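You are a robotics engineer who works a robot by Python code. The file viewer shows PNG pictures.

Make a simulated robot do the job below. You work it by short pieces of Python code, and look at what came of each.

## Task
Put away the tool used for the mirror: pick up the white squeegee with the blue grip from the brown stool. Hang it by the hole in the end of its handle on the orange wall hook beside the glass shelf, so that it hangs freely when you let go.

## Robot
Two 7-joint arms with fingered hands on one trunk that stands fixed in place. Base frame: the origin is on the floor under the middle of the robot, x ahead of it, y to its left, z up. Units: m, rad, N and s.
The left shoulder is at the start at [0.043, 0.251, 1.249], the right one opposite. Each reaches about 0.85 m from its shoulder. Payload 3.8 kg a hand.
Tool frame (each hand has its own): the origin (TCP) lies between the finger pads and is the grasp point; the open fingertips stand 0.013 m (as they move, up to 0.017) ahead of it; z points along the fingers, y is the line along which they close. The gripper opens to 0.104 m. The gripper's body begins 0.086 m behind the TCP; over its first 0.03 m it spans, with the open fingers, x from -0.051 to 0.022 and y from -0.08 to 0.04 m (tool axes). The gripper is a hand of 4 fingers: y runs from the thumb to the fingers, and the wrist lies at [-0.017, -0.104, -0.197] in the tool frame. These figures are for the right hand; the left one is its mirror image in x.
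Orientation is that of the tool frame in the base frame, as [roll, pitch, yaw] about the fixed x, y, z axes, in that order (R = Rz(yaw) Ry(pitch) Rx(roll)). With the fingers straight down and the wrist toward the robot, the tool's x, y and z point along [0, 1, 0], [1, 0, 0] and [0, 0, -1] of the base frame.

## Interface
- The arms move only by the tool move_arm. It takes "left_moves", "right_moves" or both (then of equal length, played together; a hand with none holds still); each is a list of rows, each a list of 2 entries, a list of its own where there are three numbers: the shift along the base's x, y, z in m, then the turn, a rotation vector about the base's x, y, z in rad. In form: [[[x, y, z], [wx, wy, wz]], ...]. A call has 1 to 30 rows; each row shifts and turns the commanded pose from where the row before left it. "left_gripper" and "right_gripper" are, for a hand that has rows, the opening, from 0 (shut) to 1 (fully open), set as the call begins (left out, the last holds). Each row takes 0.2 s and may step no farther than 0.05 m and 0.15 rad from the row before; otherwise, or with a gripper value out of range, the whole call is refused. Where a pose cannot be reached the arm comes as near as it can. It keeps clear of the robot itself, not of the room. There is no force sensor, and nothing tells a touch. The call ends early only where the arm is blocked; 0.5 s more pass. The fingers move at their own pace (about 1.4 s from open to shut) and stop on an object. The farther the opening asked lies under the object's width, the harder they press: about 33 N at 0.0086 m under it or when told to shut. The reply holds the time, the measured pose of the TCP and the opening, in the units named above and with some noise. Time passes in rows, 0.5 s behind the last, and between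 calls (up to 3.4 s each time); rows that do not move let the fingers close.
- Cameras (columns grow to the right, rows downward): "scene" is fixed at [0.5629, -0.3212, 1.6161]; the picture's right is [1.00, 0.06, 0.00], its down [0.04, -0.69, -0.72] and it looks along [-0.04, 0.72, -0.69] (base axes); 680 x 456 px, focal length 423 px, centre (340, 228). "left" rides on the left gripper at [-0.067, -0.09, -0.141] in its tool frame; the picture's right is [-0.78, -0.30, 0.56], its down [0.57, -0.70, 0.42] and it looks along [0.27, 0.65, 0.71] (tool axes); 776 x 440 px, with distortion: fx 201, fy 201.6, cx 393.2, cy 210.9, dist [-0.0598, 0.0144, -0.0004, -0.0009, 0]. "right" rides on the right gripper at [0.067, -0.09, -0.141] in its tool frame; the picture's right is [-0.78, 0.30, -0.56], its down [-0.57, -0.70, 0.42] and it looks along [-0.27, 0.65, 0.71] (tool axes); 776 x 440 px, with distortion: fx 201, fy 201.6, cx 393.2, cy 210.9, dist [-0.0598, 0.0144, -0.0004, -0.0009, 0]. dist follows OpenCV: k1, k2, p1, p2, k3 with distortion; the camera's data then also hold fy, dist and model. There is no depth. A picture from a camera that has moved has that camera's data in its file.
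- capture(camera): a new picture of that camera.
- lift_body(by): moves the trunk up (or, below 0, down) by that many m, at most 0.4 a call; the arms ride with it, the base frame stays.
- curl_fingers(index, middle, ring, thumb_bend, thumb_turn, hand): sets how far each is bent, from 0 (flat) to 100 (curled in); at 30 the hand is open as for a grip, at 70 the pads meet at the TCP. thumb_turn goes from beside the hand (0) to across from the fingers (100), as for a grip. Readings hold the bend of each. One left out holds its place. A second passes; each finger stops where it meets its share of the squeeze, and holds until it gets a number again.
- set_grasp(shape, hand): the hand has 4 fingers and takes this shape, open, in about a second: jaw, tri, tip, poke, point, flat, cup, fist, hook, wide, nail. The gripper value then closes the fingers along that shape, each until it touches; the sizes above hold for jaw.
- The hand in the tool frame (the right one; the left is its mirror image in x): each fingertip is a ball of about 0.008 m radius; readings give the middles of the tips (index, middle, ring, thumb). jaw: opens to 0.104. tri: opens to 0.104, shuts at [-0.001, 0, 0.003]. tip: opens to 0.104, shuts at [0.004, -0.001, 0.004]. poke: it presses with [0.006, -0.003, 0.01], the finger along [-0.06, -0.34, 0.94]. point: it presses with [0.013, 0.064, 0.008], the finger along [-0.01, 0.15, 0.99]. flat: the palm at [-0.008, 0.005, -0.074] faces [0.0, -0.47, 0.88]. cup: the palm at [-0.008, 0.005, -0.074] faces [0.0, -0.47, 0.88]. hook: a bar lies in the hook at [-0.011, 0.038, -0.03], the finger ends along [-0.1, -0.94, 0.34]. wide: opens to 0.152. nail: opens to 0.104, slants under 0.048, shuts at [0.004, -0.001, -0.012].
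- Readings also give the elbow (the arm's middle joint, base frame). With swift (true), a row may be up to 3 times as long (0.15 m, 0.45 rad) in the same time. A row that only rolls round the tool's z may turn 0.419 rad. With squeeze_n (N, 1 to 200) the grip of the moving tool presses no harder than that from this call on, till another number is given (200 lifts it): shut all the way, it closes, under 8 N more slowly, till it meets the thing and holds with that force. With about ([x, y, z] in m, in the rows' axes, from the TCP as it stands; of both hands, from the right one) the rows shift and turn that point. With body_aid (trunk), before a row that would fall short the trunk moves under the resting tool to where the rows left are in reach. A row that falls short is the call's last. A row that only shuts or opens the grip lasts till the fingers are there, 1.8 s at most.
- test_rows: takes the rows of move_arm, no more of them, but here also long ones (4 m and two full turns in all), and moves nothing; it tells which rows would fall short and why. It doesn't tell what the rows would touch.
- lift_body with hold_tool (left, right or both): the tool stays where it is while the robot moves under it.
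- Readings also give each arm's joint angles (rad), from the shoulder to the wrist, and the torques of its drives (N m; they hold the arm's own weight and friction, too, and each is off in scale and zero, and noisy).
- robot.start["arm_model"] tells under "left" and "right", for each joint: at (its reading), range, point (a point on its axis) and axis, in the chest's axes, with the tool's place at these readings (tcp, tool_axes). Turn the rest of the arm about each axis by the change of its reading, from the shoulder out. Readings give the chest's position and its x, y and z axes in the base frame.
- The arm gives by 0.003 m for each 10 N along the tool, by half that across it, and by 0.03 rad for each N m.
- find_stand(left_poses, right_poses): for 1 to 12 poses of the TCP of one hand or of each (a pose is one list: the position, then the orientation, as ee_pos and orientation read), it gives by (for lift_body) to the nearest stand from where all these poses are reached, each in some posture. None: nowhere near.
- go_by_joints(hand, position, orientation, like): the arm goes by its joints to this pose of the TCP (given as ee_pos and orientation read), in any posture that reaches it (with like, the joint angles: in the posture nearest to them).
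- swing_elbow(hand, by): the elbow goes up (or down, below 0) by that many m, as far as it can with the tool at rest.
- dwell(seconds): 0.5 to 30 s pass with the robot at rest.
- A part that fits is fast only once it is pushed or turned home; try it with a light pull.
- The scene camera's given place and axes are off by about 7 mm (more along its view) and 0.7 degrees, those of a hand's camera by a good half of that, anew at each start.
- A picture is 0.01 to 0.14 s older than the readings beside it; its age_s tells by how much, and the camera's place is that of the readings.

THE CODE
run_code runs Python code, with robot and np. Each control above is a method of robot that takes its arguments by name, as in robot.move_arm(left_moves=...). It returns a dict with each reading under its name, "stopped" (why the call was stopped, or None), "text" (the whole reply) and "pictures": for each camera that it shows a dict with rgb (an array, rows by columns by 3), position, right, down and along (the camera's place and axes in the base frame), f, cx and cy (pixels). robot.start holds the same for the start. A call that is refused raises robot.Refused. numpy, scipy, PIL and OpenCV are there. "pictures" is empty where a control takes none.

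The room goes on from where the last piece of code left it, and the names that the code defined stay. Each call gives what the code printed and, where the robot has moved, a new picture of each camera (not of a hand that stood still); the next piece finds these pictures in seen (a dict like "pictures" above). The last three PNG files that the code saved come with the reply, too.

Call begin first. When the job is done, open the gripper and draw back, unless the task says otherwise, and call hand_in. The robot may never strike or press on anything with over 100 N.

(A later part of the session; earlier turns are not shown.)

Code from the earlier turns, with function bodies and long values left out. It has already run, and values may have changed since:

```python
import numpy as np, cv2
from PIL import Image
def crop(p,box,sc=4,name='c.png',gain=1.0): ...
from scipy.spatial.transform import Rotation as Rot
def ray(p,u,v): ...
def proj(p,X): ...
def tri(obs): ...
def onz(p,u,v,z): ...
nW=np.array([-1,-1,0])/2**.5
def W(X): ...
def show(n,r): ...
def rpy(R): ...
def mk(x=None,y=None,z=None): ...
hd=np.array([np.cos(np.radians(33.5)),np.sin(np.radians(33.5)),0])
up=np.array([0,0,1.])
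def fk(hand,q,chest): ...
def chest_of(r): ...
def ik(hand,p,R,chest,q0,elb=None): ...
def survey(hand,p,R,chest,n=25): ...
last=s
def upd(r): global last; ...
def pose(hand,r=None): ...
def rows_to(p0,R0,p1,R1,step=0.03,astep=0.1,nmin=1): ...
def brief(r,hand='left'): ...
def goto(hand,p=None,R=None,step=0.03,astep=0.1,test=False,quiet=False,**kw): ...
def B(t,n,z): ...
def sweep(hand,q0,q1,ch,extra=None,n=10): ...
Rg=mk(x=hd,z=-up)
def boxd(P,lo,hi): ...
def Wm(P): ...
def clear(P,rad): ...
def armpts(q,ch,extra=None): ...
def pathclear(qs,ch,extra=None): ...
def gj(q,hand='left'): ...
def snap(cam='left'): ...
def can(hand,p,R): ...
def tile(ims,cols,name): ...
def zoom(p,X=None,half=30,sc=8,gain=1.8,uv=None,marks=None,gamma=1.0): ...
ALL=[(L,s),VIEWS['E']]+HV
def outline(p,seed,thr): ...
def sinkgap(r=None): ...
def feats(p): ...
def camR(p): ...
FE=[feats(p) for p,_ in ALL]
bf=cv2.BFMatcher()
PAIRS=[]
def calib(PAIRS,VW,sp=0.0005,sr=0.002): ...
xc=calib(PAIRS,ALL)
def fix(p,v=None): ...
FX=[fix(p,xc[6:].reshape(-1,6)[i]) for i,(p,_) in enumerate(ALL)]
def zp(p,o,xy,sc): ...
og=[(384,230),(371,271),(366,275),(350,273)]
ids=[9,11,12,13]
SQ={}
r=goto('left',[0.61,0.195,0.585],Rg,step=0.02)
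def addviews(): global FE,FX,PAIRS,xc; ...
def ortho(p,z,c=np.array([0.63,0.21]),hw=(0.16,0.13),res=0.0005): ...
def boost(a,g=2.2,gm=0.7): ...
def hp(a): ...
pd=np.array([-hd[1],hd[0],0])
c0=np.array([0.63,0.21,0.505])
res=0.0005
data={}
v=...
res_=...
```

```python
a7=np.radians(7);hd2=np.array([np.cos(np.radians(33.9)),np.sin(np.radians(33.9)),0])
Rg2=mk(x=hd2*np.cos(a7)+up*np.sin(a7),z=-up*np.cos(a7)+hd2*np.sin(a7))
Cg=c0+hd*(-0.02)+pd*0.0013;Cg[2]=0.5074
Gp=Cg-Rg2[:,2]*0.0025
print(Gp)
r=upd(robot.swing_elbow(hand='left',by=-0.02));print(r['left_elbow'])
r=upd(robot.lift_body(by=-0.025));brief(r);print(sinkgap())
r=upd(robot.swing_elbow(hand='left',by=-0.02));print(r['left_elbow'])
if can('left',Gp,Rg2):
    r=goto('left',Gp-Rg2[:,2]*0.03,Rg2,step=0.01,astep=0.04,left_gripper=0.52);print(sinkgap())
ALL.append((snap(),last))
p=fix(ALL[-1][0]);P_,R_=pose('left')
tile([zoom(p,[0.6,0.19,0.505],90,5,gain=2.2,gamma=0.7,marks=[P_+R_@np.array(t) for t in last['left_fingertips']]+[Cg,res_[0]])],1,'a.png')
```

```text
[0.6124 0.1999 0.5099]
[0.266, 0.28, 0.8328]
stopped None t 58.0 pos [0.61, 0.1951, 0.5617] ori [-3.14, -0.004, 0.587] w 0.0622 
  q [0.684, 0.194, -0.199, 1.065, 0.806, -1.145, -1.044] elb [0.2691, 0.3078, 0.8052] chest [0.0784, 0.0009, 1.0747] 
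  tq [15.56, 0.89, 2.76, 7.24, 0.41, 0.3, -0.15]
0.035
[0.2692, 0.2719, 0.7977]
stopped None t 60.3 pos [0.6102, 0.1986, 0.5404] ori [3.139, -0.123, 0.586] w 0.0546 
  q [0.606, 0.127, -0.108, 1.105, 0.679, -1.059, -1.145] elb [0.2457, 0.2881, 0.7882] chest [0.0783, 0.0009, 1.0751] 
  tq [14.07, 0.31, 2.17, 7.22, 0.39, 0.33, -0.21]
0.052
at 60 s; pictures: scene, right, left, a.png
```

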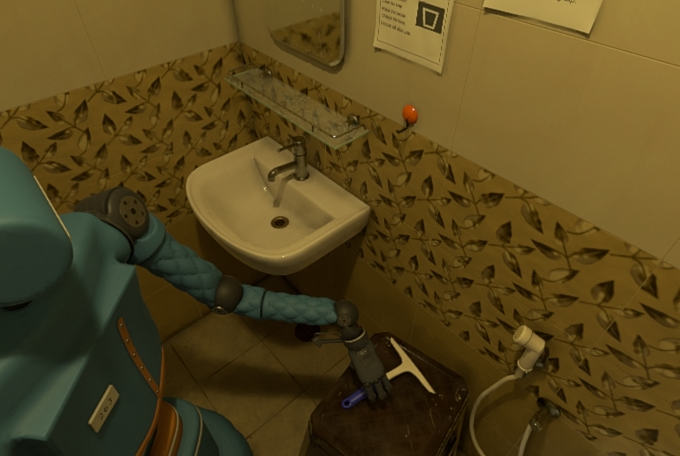

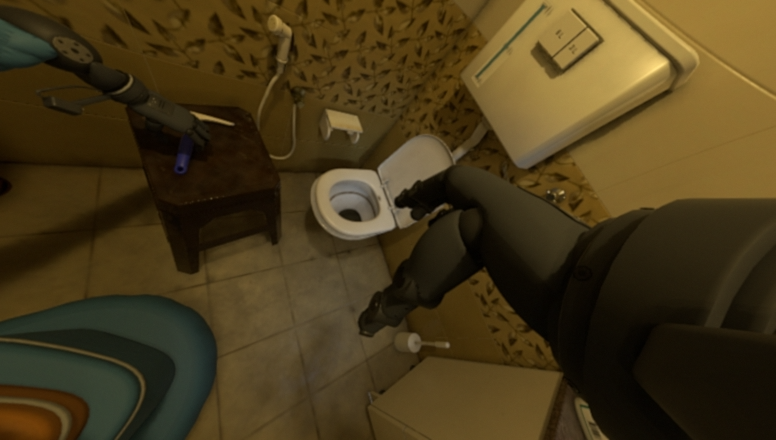

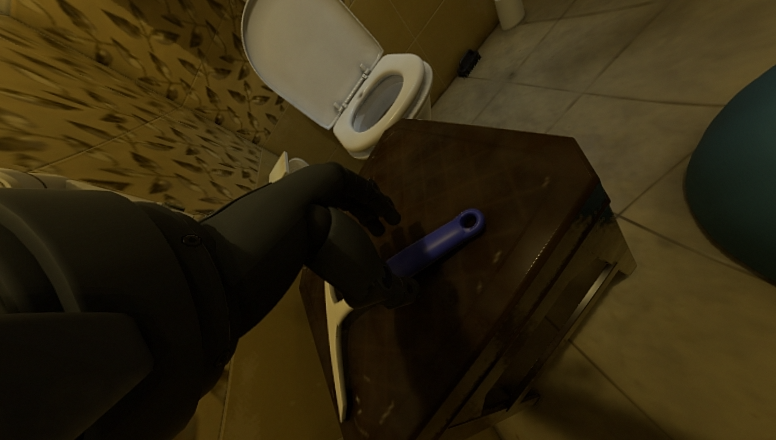

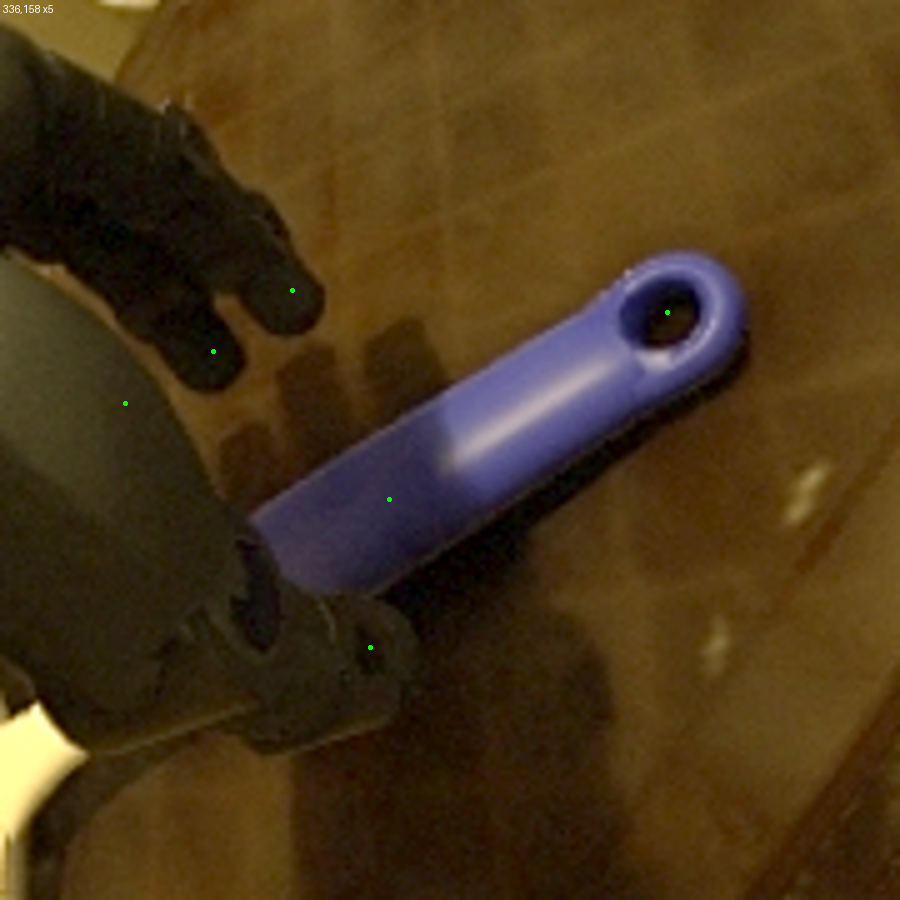

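```python
r=goto('left',Gp,Rg2,step=0.008,astep=0.04);print(sinkgap())
P_,R_=pose('left');print(P_-Gp,Rot.from_matrix(R_@Rg2.T).as_rotvec())
ALL.append((snap(),last));PRE=ALL[-1]
p=fix(ALL[-1][0])
tile([zoom(p,[0.6,0.19,0.505],90,5,gain=2.2,gamma=0.7,marks=[P_+R_@np.array(t) for t in last['left_fingertips']]+[Cg,res_[0]])],1,'a.png')
```

```text
stopped None t 61.8 pos [0.6113, 0.1998, 0.5104] ori [-3.139, -0.122, 0.592] w 0.0546 
  q [0.646, 0.145, -0.173, 0.948, 0.757, -0.942, -1.194] elb [0.26, 0.292, 0.7992] chest [0.0785, 0.0009, 1.0747] 
  tq [14.13, 1.04, 2.21, 7.78, 0.23, 0.23, -0.11]
0.048
[-0.0011 -0.0001  0.0005] [0.002  0.0016 0.0006]
at 62 s; pictures: scene, left, a.png
```

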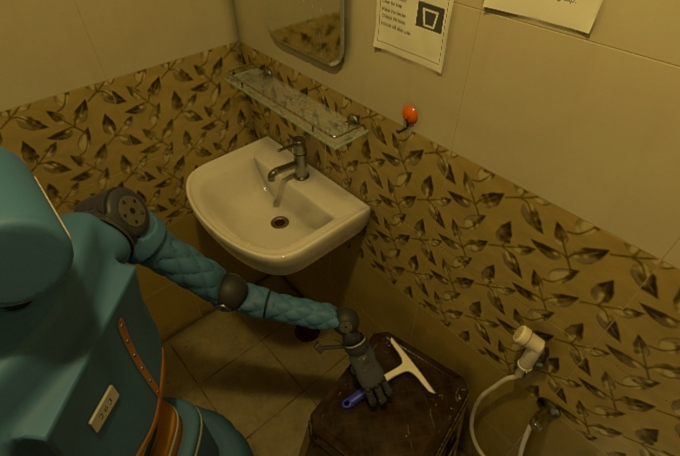

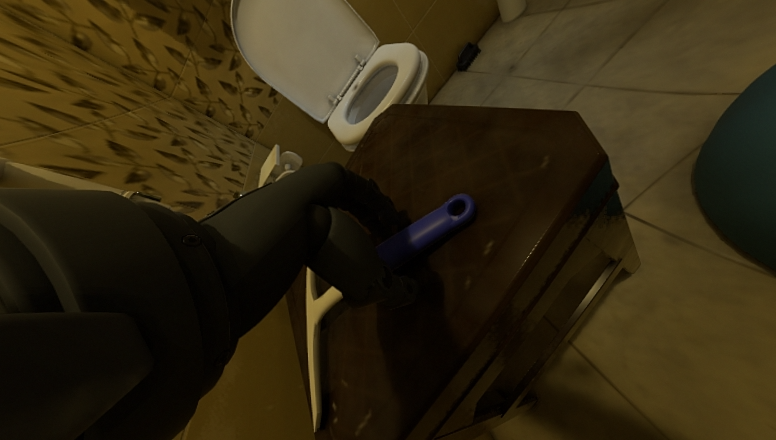

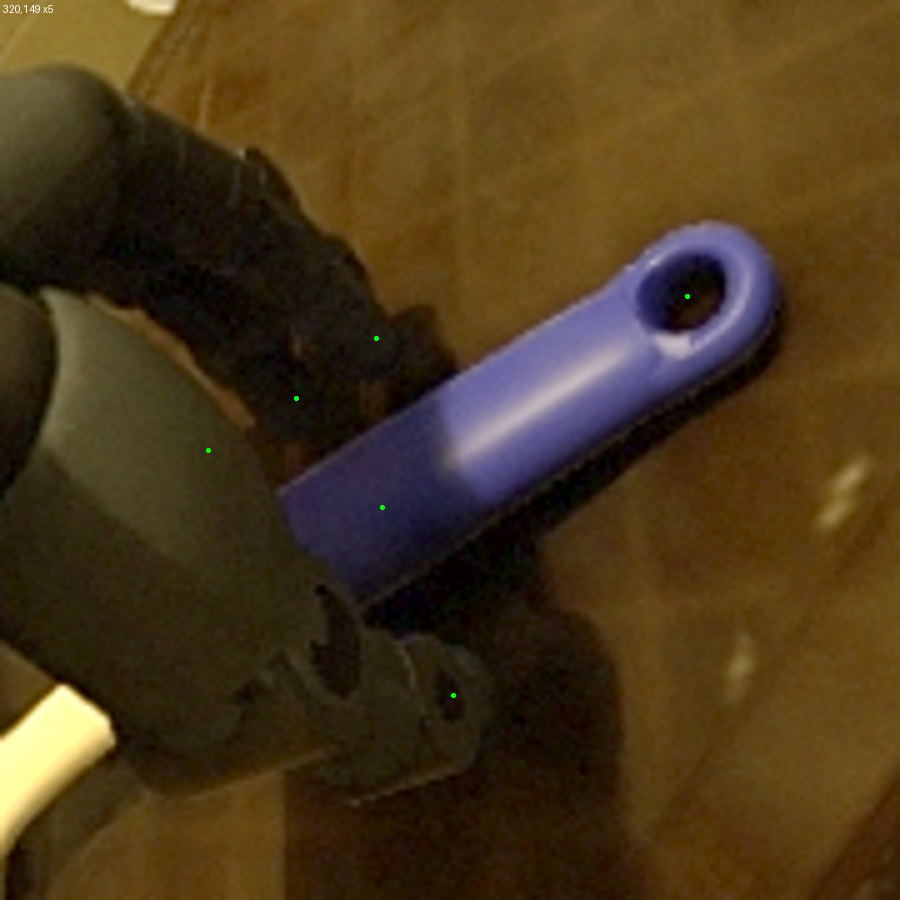

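```python
Z=[[0,0,0],[0,0,0]]
r=upd(robot.move_arm(left_moves=[[[0.0005,0,-0.0015],[0,0,0]]]))
PRE=(snap(),last)
r=upd(robot.move_arm(left_moves=[Z],left_gripper=0.33))
r=upd(robot.move_arm(left_moves=[Z]*6,left_gripper=0.0,squeeze_n=20));brief(r);print(r['left_fingertips'],r['left_bend'])
GR=(snap(),last)
tile([zoom(fix(q[0]),[0.6,0.19,0.505],80,5,gain=2.2,gamma=0.7,marks=[Cg,res_[0]]) for q in (PRE,GR)],2,'a.png')
```

```text
stopped None t 65.4 pos [0.6128, 0.1981, 0.5083] ori [3.141, -0.122, 0.593] w 0.0203 
  q [0.649, 0.143, -0.173, 0.934, 0.761, -0.935, -1.204] elb [0.2586, 0.2895, 0.7937] chest [0.0785, 0.0009, 1.0747] 
  tq [14.73, 1.25, 2.39, 7.18, 0.22, 0.17, -0.09]
[[-0.0087, 0.0184, 0.0038], [0.0104, 0.0177, 0.0037], [0.0313, 0.0176, 0.0002], [-0.0003, -0.0204, 0.0031]] [63.0, 62.0, 63.0, 61.0, 100.0]
at 65 s; pictures: scene, left, a.png
```

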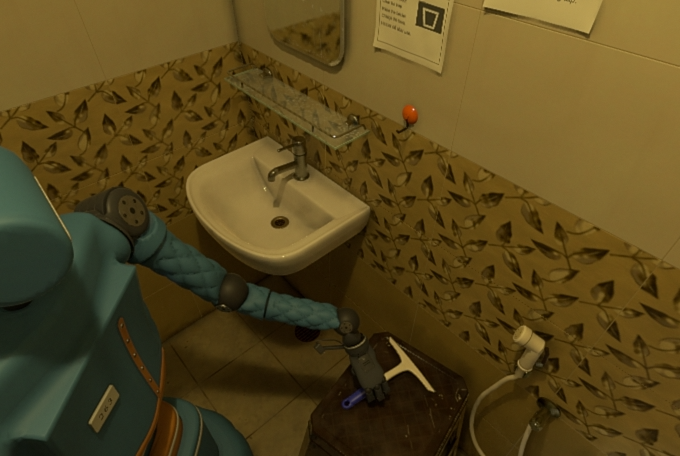

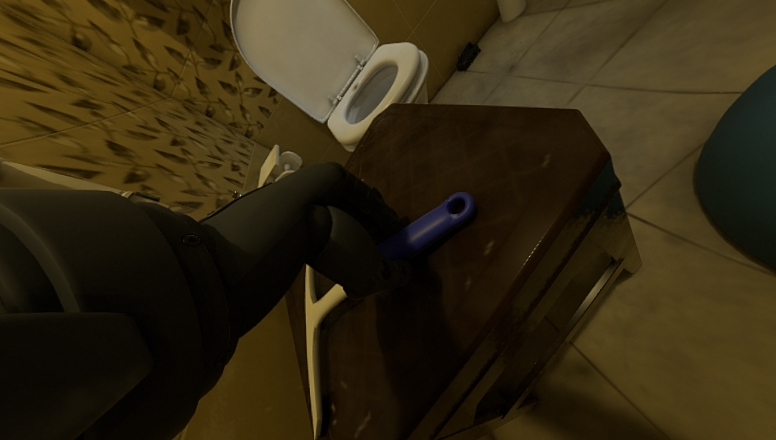

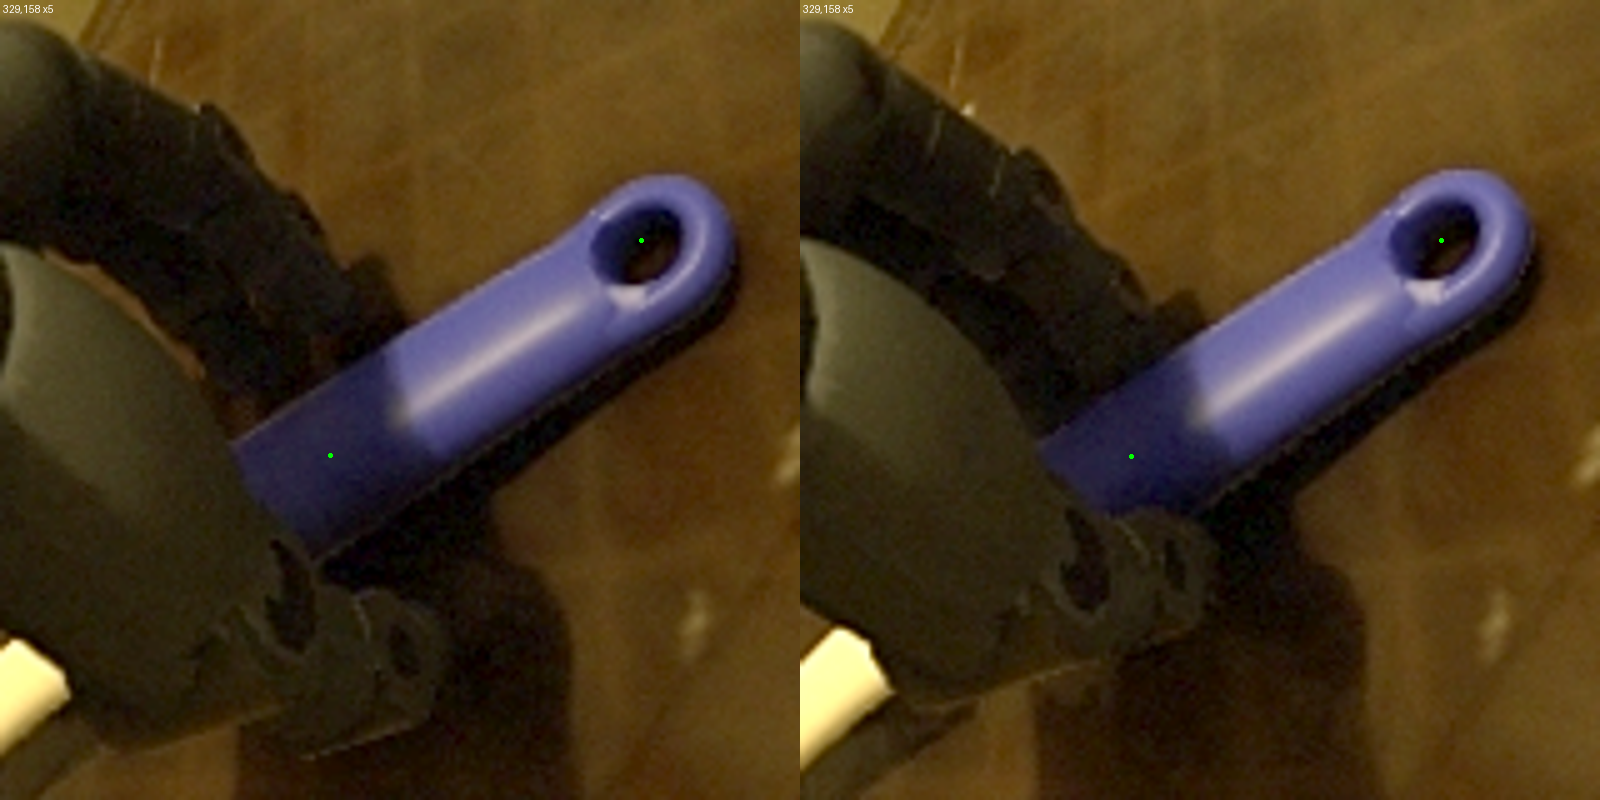

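```python
r=upd(robot.move_arm(left_moves=[[[0,0,0.005],[0,0,0]]]*6));brief(r);print(r['left_fingertips'],sinkgap())
LF=(snap(),last)
tile([zoom(q[0],uv=(390,290),half=130,sc=3,gain=2.2,gamma=0.7) for q in (GR,LF)],2,'a.png')
```

```text
stopped None t 67.0 pos [0.6134, 0.1993, 0.5376] ori [-3.141, -0.122, 0.594] w 0.0202 
  q [0.644, 0.234, -0.311, 1.077, 0.813, -0.967, -1.04] elb [0.2538, 0.318, 0.8003] chest [0.0785, 0.001, 1.075] 
  tq [14.33, 1.28, 3.61, 7.33, 0.24, 0.33, -0.17]
[[-0.0087, 0.0184, 0.0038], [0.0104, 0.0177, 0.0037], [0.0313, 0.0176, 0.0002], [-0.0003, -0.0204, 0.0031]] 0.032
at 67 s; pictures: scene, left, a.png
```

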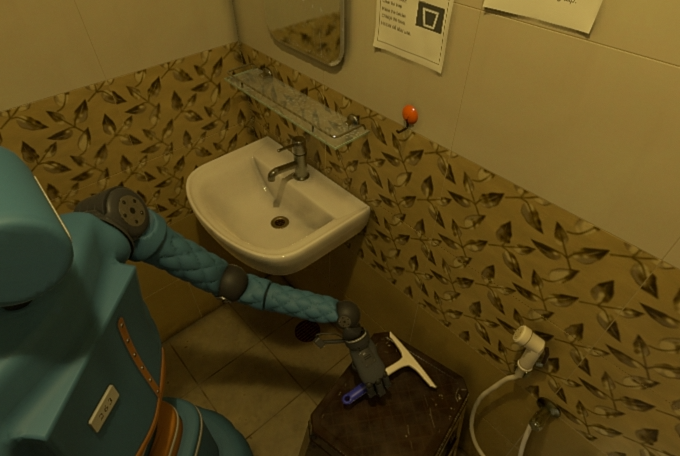

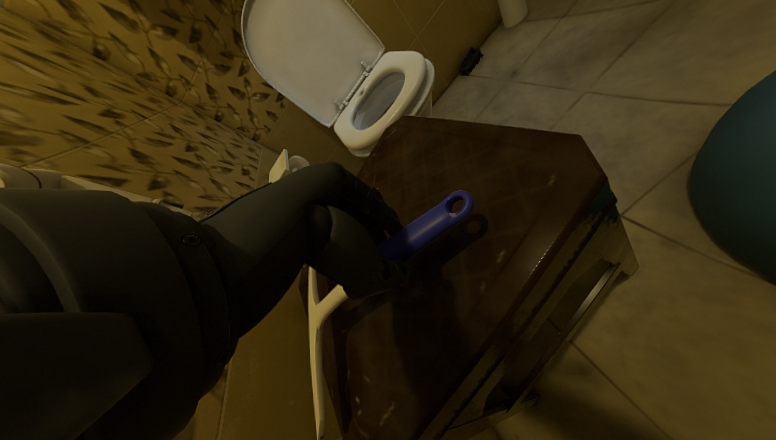

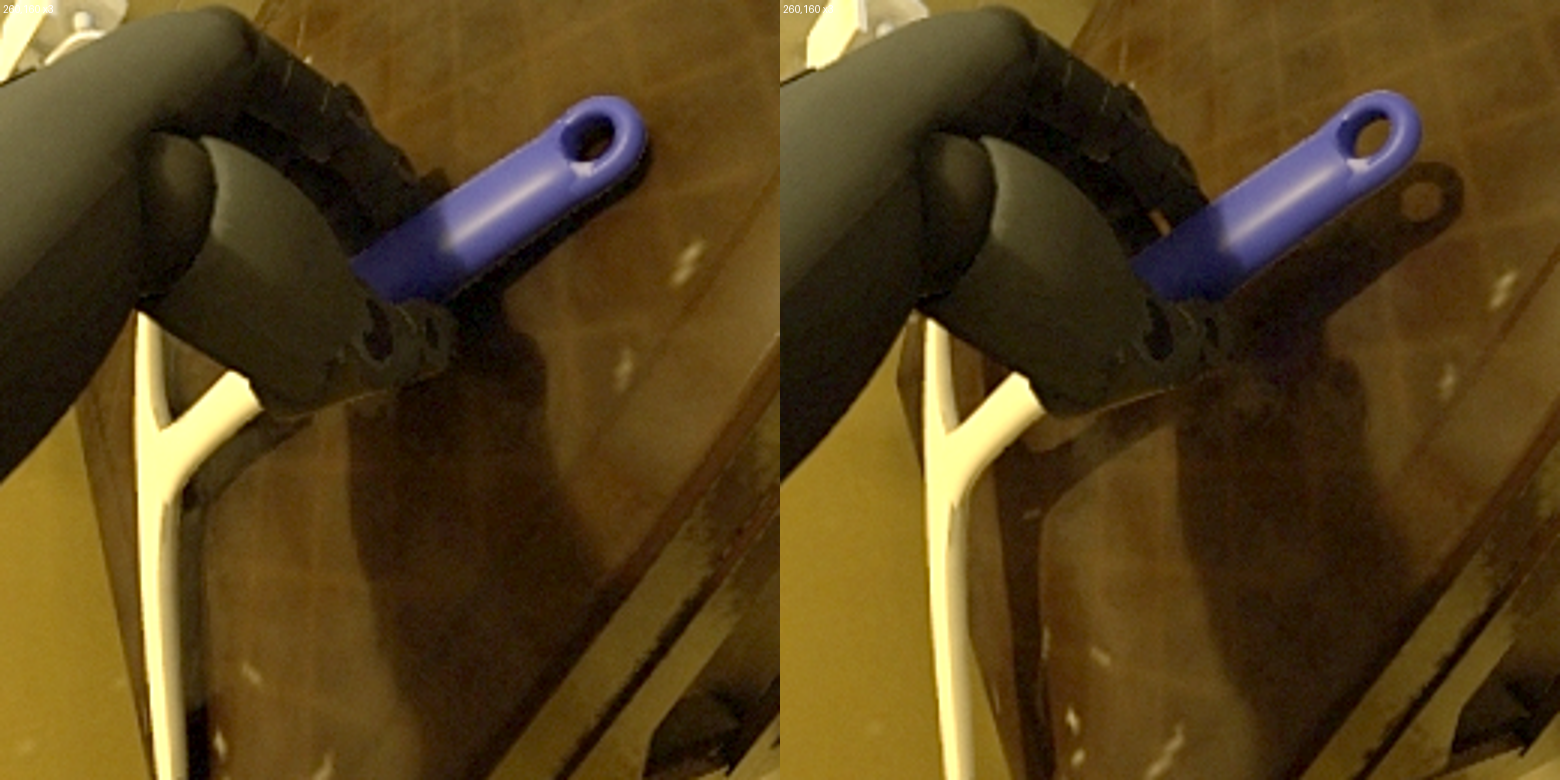

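```python
r=upd(robot.swing_elbow(hand='left',by=-0.02));print(r['left_elbow'])
r=goto('left',[0.59,0.13,0.565],Rg2,step=0.012);print(sinkgap())
for d in (0.04,0.06,0.075):
    if sinkgap()<0.03:
        r=upd(robot.swing_elbow(hand='left',by=-0.02));print(r['left_elbow'])
    r=upd(robot.lift_body(by=d));brief(r);print(sinkgap())
L2=(snap(),last)
tile([zoom(q[0],uv=(390,290),half=130,sc=3,gain=2.2,gamma=0.7) for q in (LF,L2)],2,'a.png')
```

```text
[0.2538, 0.3048, 0.7957]
stopped None t 69.3 pos [0.5894, 0.1291, 0.5658] ori [3.14, -0.122, 0.592] w 0.0198 
  q [0.586, 0.209, -0.435, 1.311, 0.67, -1.011, -0.759] elb [0.2423, 0.3059, 0.7875] chest [0.0785, 0.0006, 1.0746] 
  tq [13.69, -0.05, 3.38, 7.76, 0.02, 0.45, -0.13]
0.062
stopped None t 70.4 pos [0.5902, 0.1298, 0.6055] ori [3.14, -0.126, 0.593] w 0.0198 
  q [0.63, 0.267, -0.565, 1.244, 0.754, -0.934, -0.707] elb [0.2431, 0.3185, 0.843] chest [0.0646, 0.0006, 1.113] 
  tq [14.27, 0.77, 4.33, 7.51, -0.03, 0.45, -0.11]
0.047
stopped None t 71.7 pos [0.5897, 0.1292, 0.6641] ori [3.14, -0.125, 0.593] w 0.0198 
  q [0.654, 0.257, -0.613, 1.127, 0.813, -0.888, -0.738] elb [0.2451, 0.3156, 0.9154] chest [0.0451, -0.0007, 1.1742] 
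  tq [15.74, 0.7, 4.45, 7.4, -0.05, 0.45, -0.11]
0.079
stopped None t 73.2 pos [0.5894, 0.1292, 0.7394] ori [3.14, -0.125, 0.593] w 0.0198 
  q [0.66, 0.216, -0.599, 1.011, 0.841, -0.871, -0.806] elb [0.2414, 0.3048, 0.9993] chest [0.0284, -0.0021, 1.2505] 
  tq [15.73, 0.41, 4.09, 7.31, -0.01, 0.39, -0.14]
0.144
at 73 s; pictures: scene, right, left, a.png
```

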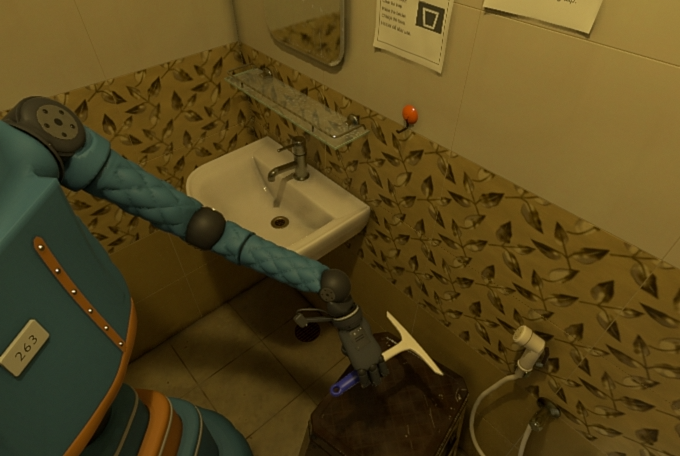

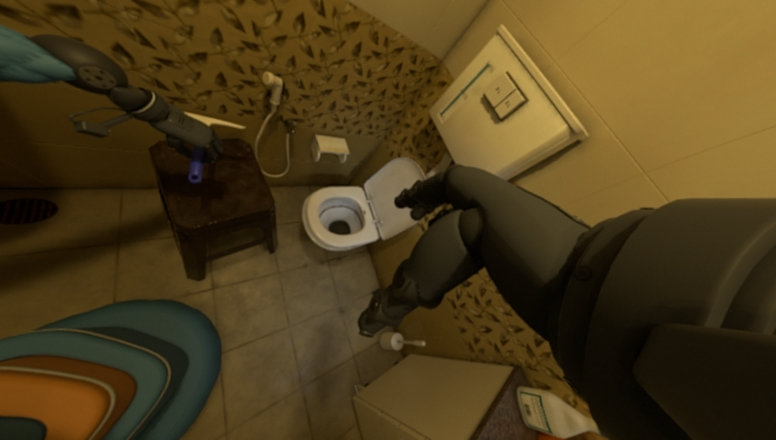

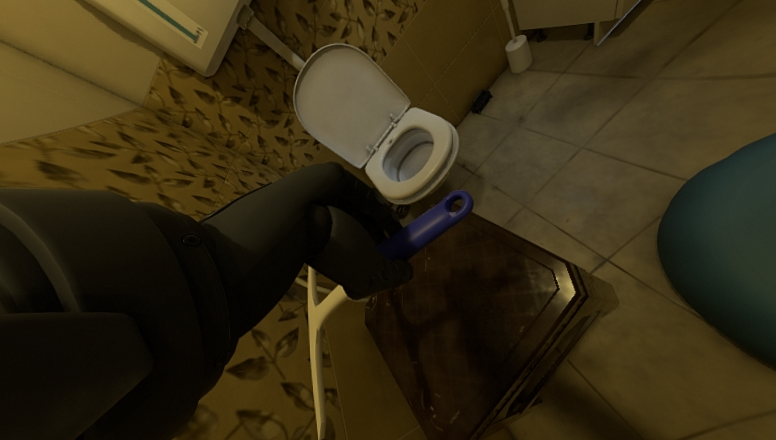

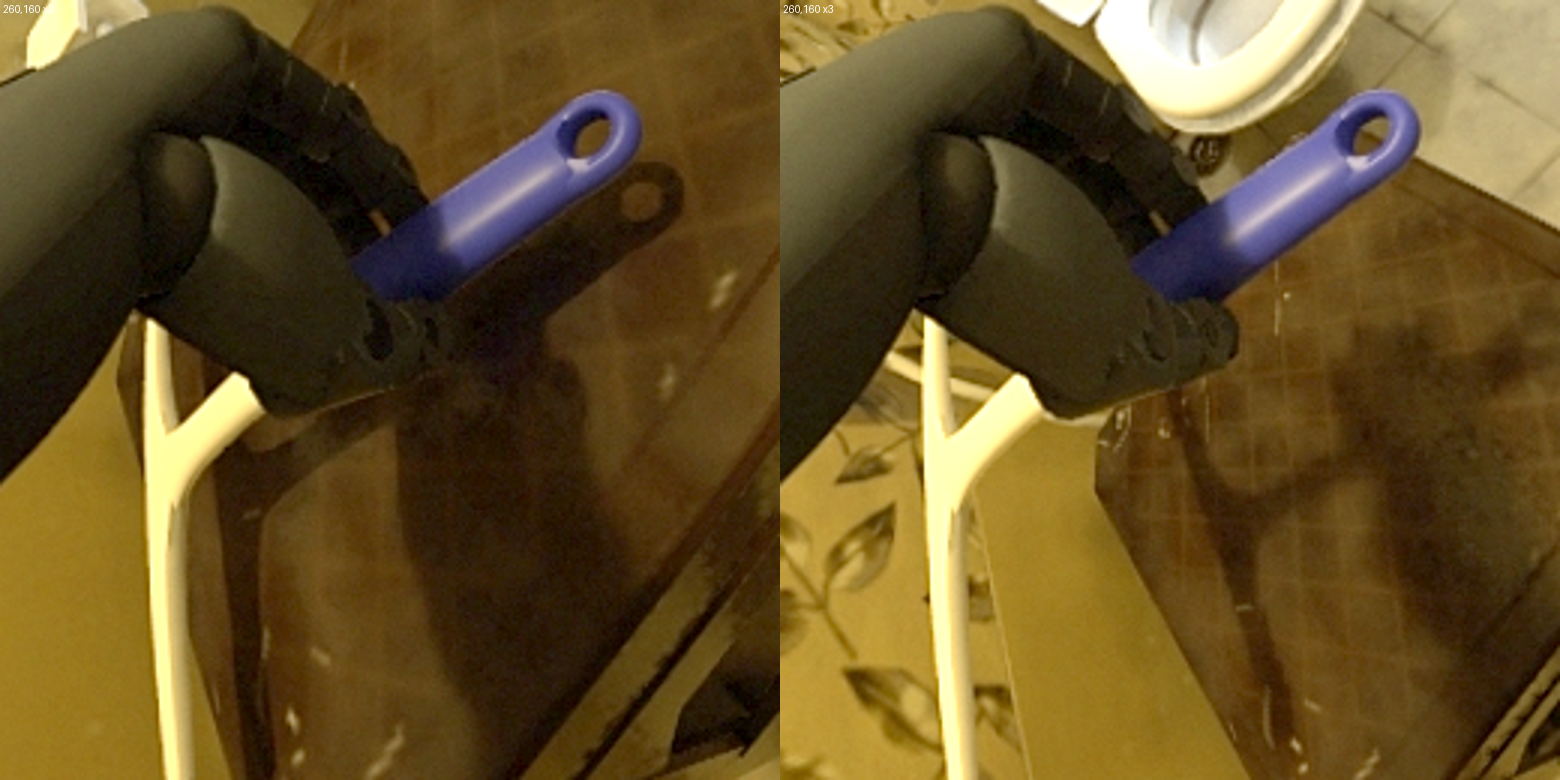

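```python
r=goto('left',[0.56,0.12,0.92],Rg2,step=0.02)
ch=chest_of(last)
SQX=np.array([[0.155,y,0.03,0.02] for y in(-0.1,-0.05,0,0.05,0.1)]+[[-0.07,0,0,0.015],[0.08,0,0,0.015]])
def Rhang(a):
    a=np.radians(a);return mk(x=-up*np.cos(a)+nW*np.sin(a),z=-nW*np.cos(a)-up*np.sin(a))
Rh2=Rhang(12)
pS=B(0.04,0.17,1.07)
qS,e=ik('left',pS,Rh2,ch,np.array([0.555, 0.086, -0.391, 1.506, 1.742, 1.822, -0.37]),elb=np.array([0.23,0.27,0.98]));print(qS,e)
q0=np.array(last['left_joint angles'])
qM=np.array([0.55, 0.08, -0.45, 1.6, 1.35, 0.15, -0.6])
pathclear([q0,qM,qS],ch,SQX)
for a in (0,0.5,1):
    for qa,qb in((q0,qM),(qM,qS)):
        p,R,_=fk('left',qa*(1-a)+qb*a,ch);print(a,p,(p+SQX[[0,4],:3]@R.T).round(2).tolist())
```

```text
stopped None t 75.7 pos [0.5605, 0.1222, 0.9223] ori [-3.14, -0.121, 0.592] w 0.0201 
  q [0.716, 0.354, -0.559, 1.627, 0.789, -1.351, -0.403] elb [0.2526, 0.349, 1.0231] chest [0.0279, -0.0019, 1.2506] 
  tq [16.51, 0.92, 5.66, 6.81, -0.03, 0.55, -0.21]
[ 0.6347  0.0749 -0.3659  1.5     1.8975  1.8837 -0.5332] 2.7738704292235977e-06
{'wall': 0.147, 'shelf': 0.198, 'sink': 0.111, 'tap': 0.167, 'side': 0.487, 'stool': 0.391} tcp [0.56 0.12 0.92] [ 0.61 -0.01  1.05] [0.65 0.03 1.16]
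{'wall': 0.034, 'shelf': 0.061, 'sink': 0.053, 'tap': 0.22, 'side': 0.487, 'stool': 0.392} tcp [0.65 0.03 1.16] [0.67 0.24 1.18] [0.57 0.37 1.07]
0 [0.5584 0.1178 0.925 ] [[0.63, 0.29, 0.91], [0.74, 0.12, 0.91]]
0 [0.6514 0.0323 1.1621] [[0.72, 0.1, 1.0], [0.79, 0.16, 1.18]]
0.5 [ 0.6084 -0.0126  1.0458] [[0.7, 0.12, 0.95], [0.79, 0.02, 1.1]]
0.5 [0.6678 0.2404 1.1794] [[0.73, 0.23, 1.0], [0.7, 0.4, 1.09]]
1 [0.6514 0.0323 1.1621] [[0.72, 0.1, 1.0], [0.79, 0.16, 1.18]]
1 [0.5701 0.3715 1.07  ] [[0.64, 0.3, 0.91], [0.5, 0.44, 0.91]]
at 76 s; pictures: scene, left
```

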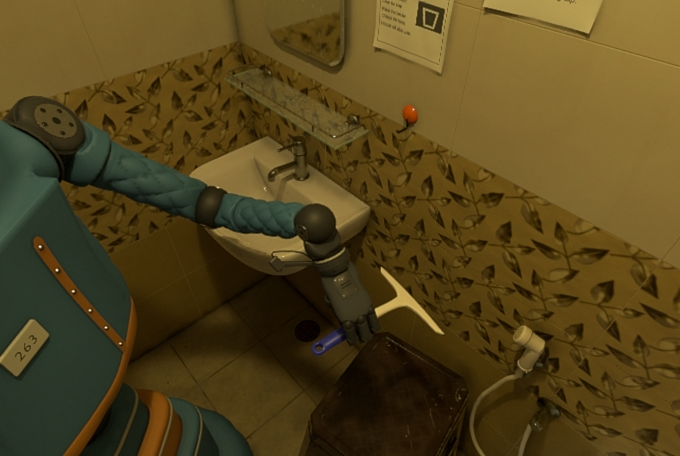

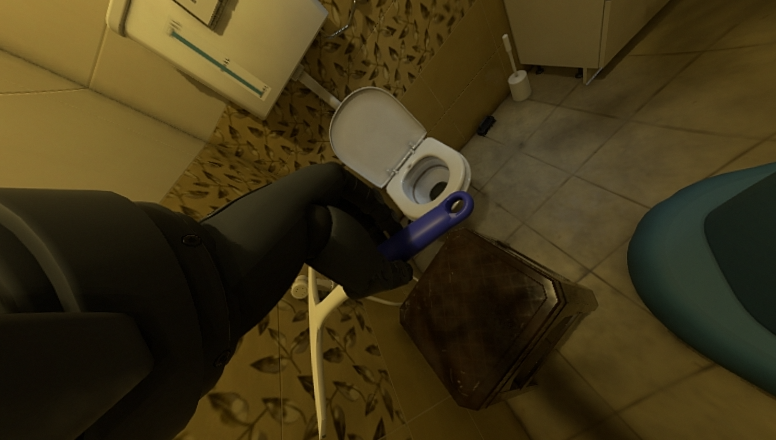

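```python
def Ryaw(R,deg): return Rot.from_euler('z',deg,degrees=True).as_matrix()@R
pN=np.array([0.60,0.17,1.10]);RN=Ryaw(Rh2,-40)
qN,e=ik('left',pN,RN,ch,np.array([0.55, 0.08, -0.45, 1.6, 1.7, 1.2, -0.6]),elb=np.array([0.21,0.28,0.98]));print(qN,e)
qM=(q0+qN)/2+np.array([-0.05,0,0,0,0,0,0])
pathclear([q0,qM,qN,qS],ch,SQX);print(qM)
```

```text
[ 0.6208  0.0559 -0.7163  1.776   2.1555  1.7062 -0.6755] 5.3934136219424115e-06
{'wall': 0.164, 'shelf': 0.198, 'sink': 0.111, 'tap': 0.167, 'side': 0.487, 'stool': 0.393} tcp [0.56 0.12 0.92] [ 0.58 -0.03  1.05] [ 0.6  -0.01  1.19]
{'wall': 0.131, 'shelf': 0.242, 'sink': 0.111, 'tap': 0.217, 'side': 0.487, 'stool': 0.422} tcp [ 0.6  -0.01  1.19] [0.63 0.1  1.21] [0.6  0.17 1.1 ]
{'wall': 0.14, 'shelf': 0.061, 'sink': 0.053, 'tap': 0.22, 'side': 0.487, 'stool': 0.392} tcp [0.6  0.17 1.1 ] [0.6  0.28 1.09] [0.57 0.37 1.07]
[ 0.6184  0.2049 -0.6376  1.7015  1.4723  0.1776 -0.5392]
at 76 s; pictures: none, as the robot has not moved
```

```python
r=gj(qM)
pathclear([np.array(last['left_joint angles']),qN],chest_of(last),SQX)
r=gj(qN)
L3=(snap(),last)
tile([zoom(q[0],uv=(390,290),half=130,sc=3,gain=2.2,gamma=0.7) for q in (L2,L3)],2,'a.png')
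```

```text
Traceback (most recent call last):
  File "code35", line 2, in <module>
    r=gj(qM)
  File "code13", line 4, in gj
    r=upd(robot.go_by_joints(hand=hand,position=p.tolist(),orientation=rpy(R).tolist(),like=[float(a) for a in q]))
          ~~~~~~~~~~~~~~~~~~^^^^^^^^^^^^^^^^^^^^^^^^^^^^^^^^^^^^^^^^^^^^^^^^^^^^^^^^^^^^^^^^^^^^^^^^^^^^^^^^^^^^^^
Refused: it found no way there; nothing moved
at 76 s; pictures: scene
```

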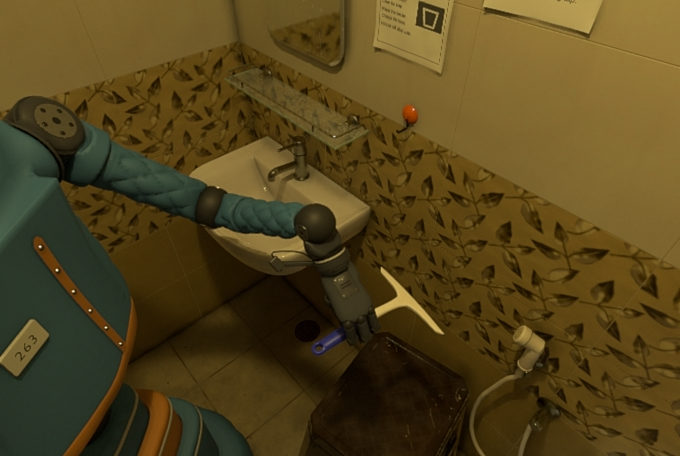

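```python
q0=np.array(last['left_joint angles'])
cands=[q0*0.7+qN*0.3, np.array([0.65,0.25,-0.5,1.65,1.1,-0.6,-0.55])]
for q in cands:
    pathclear([q0,q],chest_of(last),SQX)
    try:
        r=gj(q);break
    except robot.Refused as e: print('refused',e)
```

```text
{'wall': 0.164, 'shelf': 0.198, 'sink': 0.116, 'tap': 0.167, 'side': 0.487, 'stool': 0.394} tcp [0.56 0.12 0.92] [0.58 0.01 1.  ] [ 0.59 -0.04  1.1 ]
stopped None t 78.3 pos [0.5924, -0.039, 1.1005] ori [2.133, 0.046, 0.632] w 0.0203 
  q [0.78, 0.361, -0.763, 1.679, 1.148, -0.311, -0.311] elb [0.2657, 0.3464, 1.0324] chest [0.028, -0.0007, 1.2491] 
  tq [15.65, -0.83, 7.1, 6.84, -0.21, 0.95, -0.12]
at 78 s; pictures: scene, left
```

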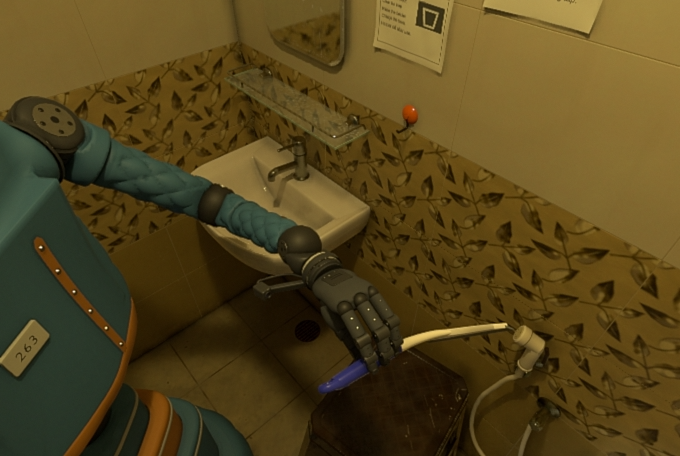

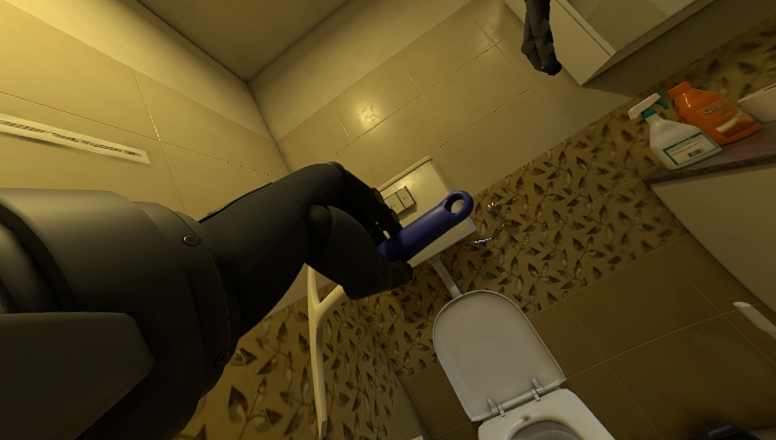

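```python
SV=[(seen['scene'],snap('right'),seen['left'],last)]
q0=np.array(last['left_joint angles'])
qK=np.array([0.66,0.22,-0.72,1.75,1.7,0.7,-0.55])
pathclear([q0,qK,qN],chest_of(last),SQX)
for q in (qK,qN):
    try:
        r=gj(q);SV.append((snap('scene'),snap('right'),snap('left'),last))
    except robot.Refused as e: print('refused',e);break
L3=(snap(),last)
tile([zoom(q[0],uv=(390,290),half=130,sc=3,gain=2.2,gamma=0.7) for q in (L2,L3)],2,'a.png')
```

```text
{'wall': 0.156, 'shelf': 0.208, 'sink': 0.114, 'tap': 0.167, 'side': 0.486, 'stool': 0.471} tcp [ 0.59 -0.04  1.1 ] [ 0.59 -0.03  1.21] [0.62 0.06 1.24]
{'wall': 0.129, 'shelf': 0.239, 'sink': 0.114, 'tap': 0.212, 'side': 0.486, 'stool': 0.42} tcp [0.62 0.06 1.24] [0.63 0.13 1.19] [0.6  0.17 1.1 ]
refused it found no way there; nothing moved
at 78 s; pictures: scene, a.png
```

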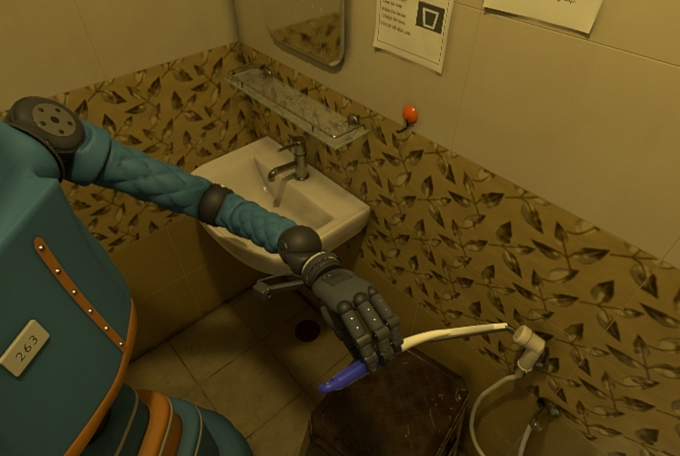

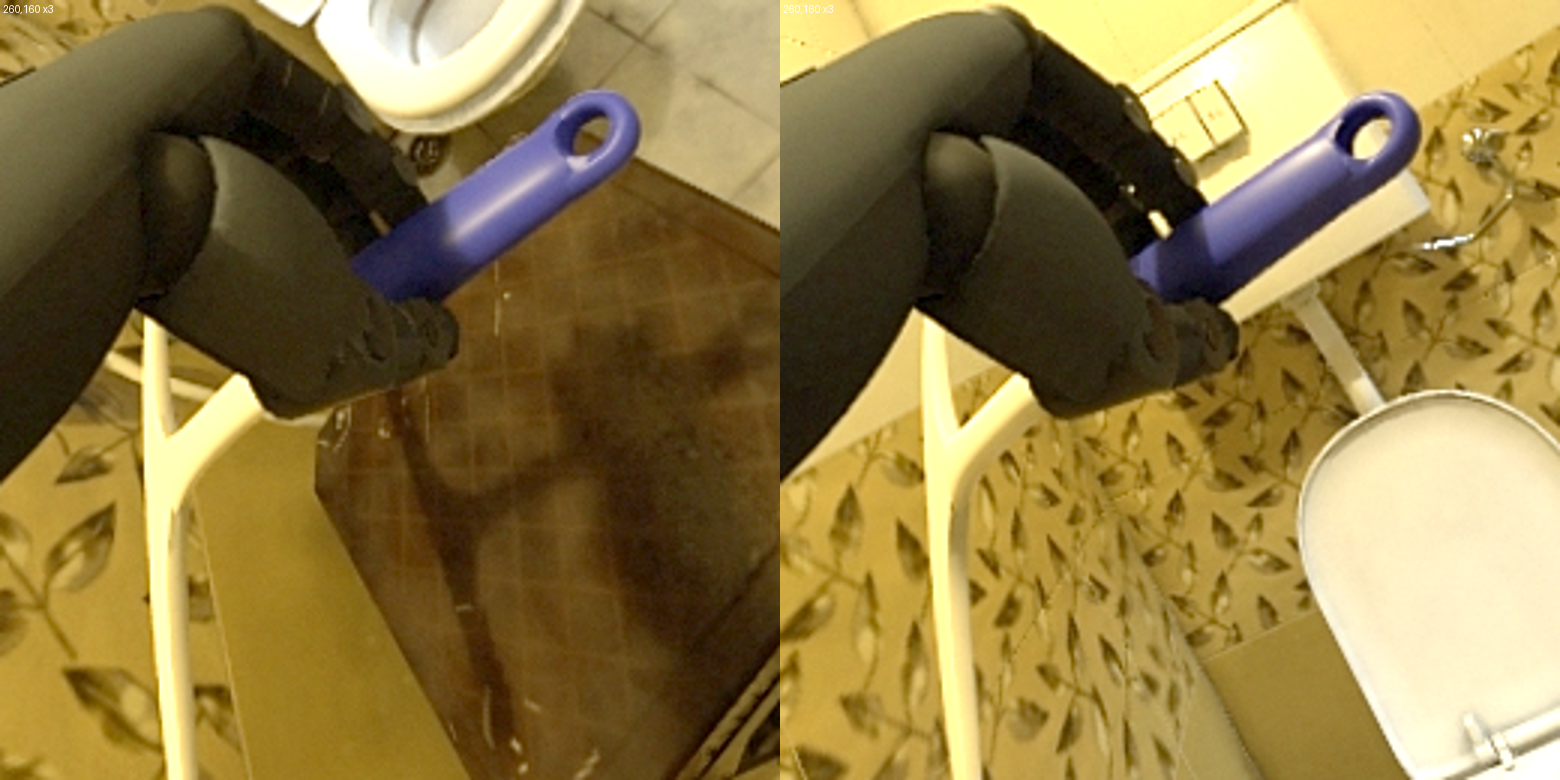

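```python
def jrows(qs,ch,nper=12):
    P=[]
    for qa,qb in zip(qs[:-1],qs[1:]):
        for a in np.linspace(0,1,nper+1)[(1 if P else 0):]:
            P.append(fk('left',qa*(1-a)+qb*a,ch)[:2])
    return [[(b[0]-a[0]).tolist(),Rot.from_matrix(b[1]@a[1].T).as_rotvec().tolist()] for a,b in zip(P[:-1],P[1:])]
rows=jrows([q0,qK,qN],chest_of(last),14)
print(max(np.linalg.norm(r_[0]) for r_ in rows),max(np.linalg.norm(r_[1]) for r_ in rows))
print(robot.test_rows(left_moves=rows)['text'])
p,R=pose('left')
for w in rows: p=p+w[0];R=Rot.from_rotvec(w[1]).as_matrix()@R
rows2=rows_to(p,R,B(0.0,0.09,1.06),Rh2,0.5,1.0,2)
print(robot.test_rows(left_moves=rows+rows2)['text'])
```

```text
0.017087109148600767 0.08456626433175811
every row is in reach
left fingertips at the last pose, as now bent (base frame): [[0.605, 0.191, 1.103], [0.6, 0.19, 1.085], [0.594, 0.188, 1.066], [0.606, 0.154, 1.096]]
every row is in reach
left fingertips at the last pose, as now bent (base frame): [[0.589, 0.473, 1.067], [0.586, 0.469, 1.049], [0.582, 0.463, 1.03], [0.614, 0.445, 1.06]]
at 78 s; pictures: scene
```

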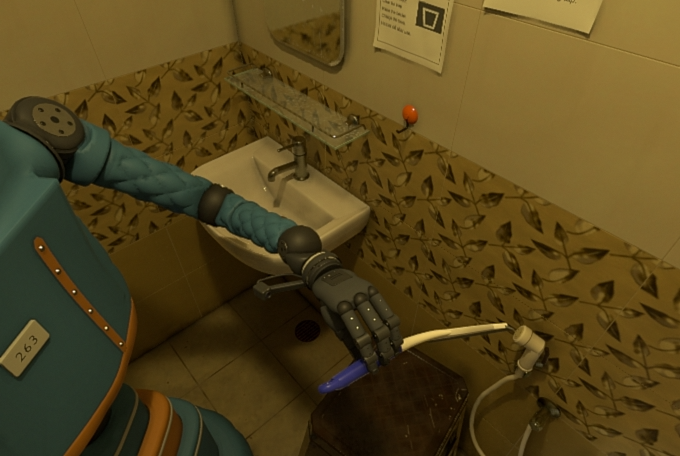

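```python
r=upd(robot.move_arm(left_moves=rows[:14]));brief(r);SV.append((snap('scene'),snap('right'),snap('left'),last))
if not r['stopped']:
    r=upd(robot.move_arm(left_moves=rows[14:]));brief(r);SV.append((snap('scene'),snap('right'),snap('left'),last))
L3=(snap(),last)
tile([zoom(q[0],uv=(390,290),half=130,sc=3,gain=2.2,gamma=0.7) for q in (L2,L3)],2,'a.png')
tile([boost(np.array(v[0]['rgb']),1.5,0.9) for v in SV[1:]]+[boost(np.array(v[1]['rgb']),1.5,0.9) for v in SV[1:]],2,'b.png')
```

```text
stopped None t 81.4 pos [0.6155, 0.0578, 1.2332] ori [1.279, 0.736, 0.781] w 0.0203 
  q [0.527, 0.044, -0.501, 1.759, 1.546, 0.461, -0.576] elb [0.2124, 0.2502, 0.9724] chest [0.0278, -0.001, 1.2491] 
  tq [14.17, -3.04, 2.93, 7.57, -0.79, -0.15, -0.25]
stopped None t 84.6 pos [0.6007, 0.1733, 1.0973] ori [-3.113, 1.362, -3.024] w 0.0203 
  q [0.583, 0.01, -0.661, 1.782, 2.103, 1.656, -0.709] elb [0.2258, 0.2355, 0.9807] chest [0.027, -0.001, 1.2488] 
  tq [14.04, -3.1, 2.88, 6.83, -1.35, -0.71, -0.27]
at 85 s; pictures: scene, left, a.png, b.png
```

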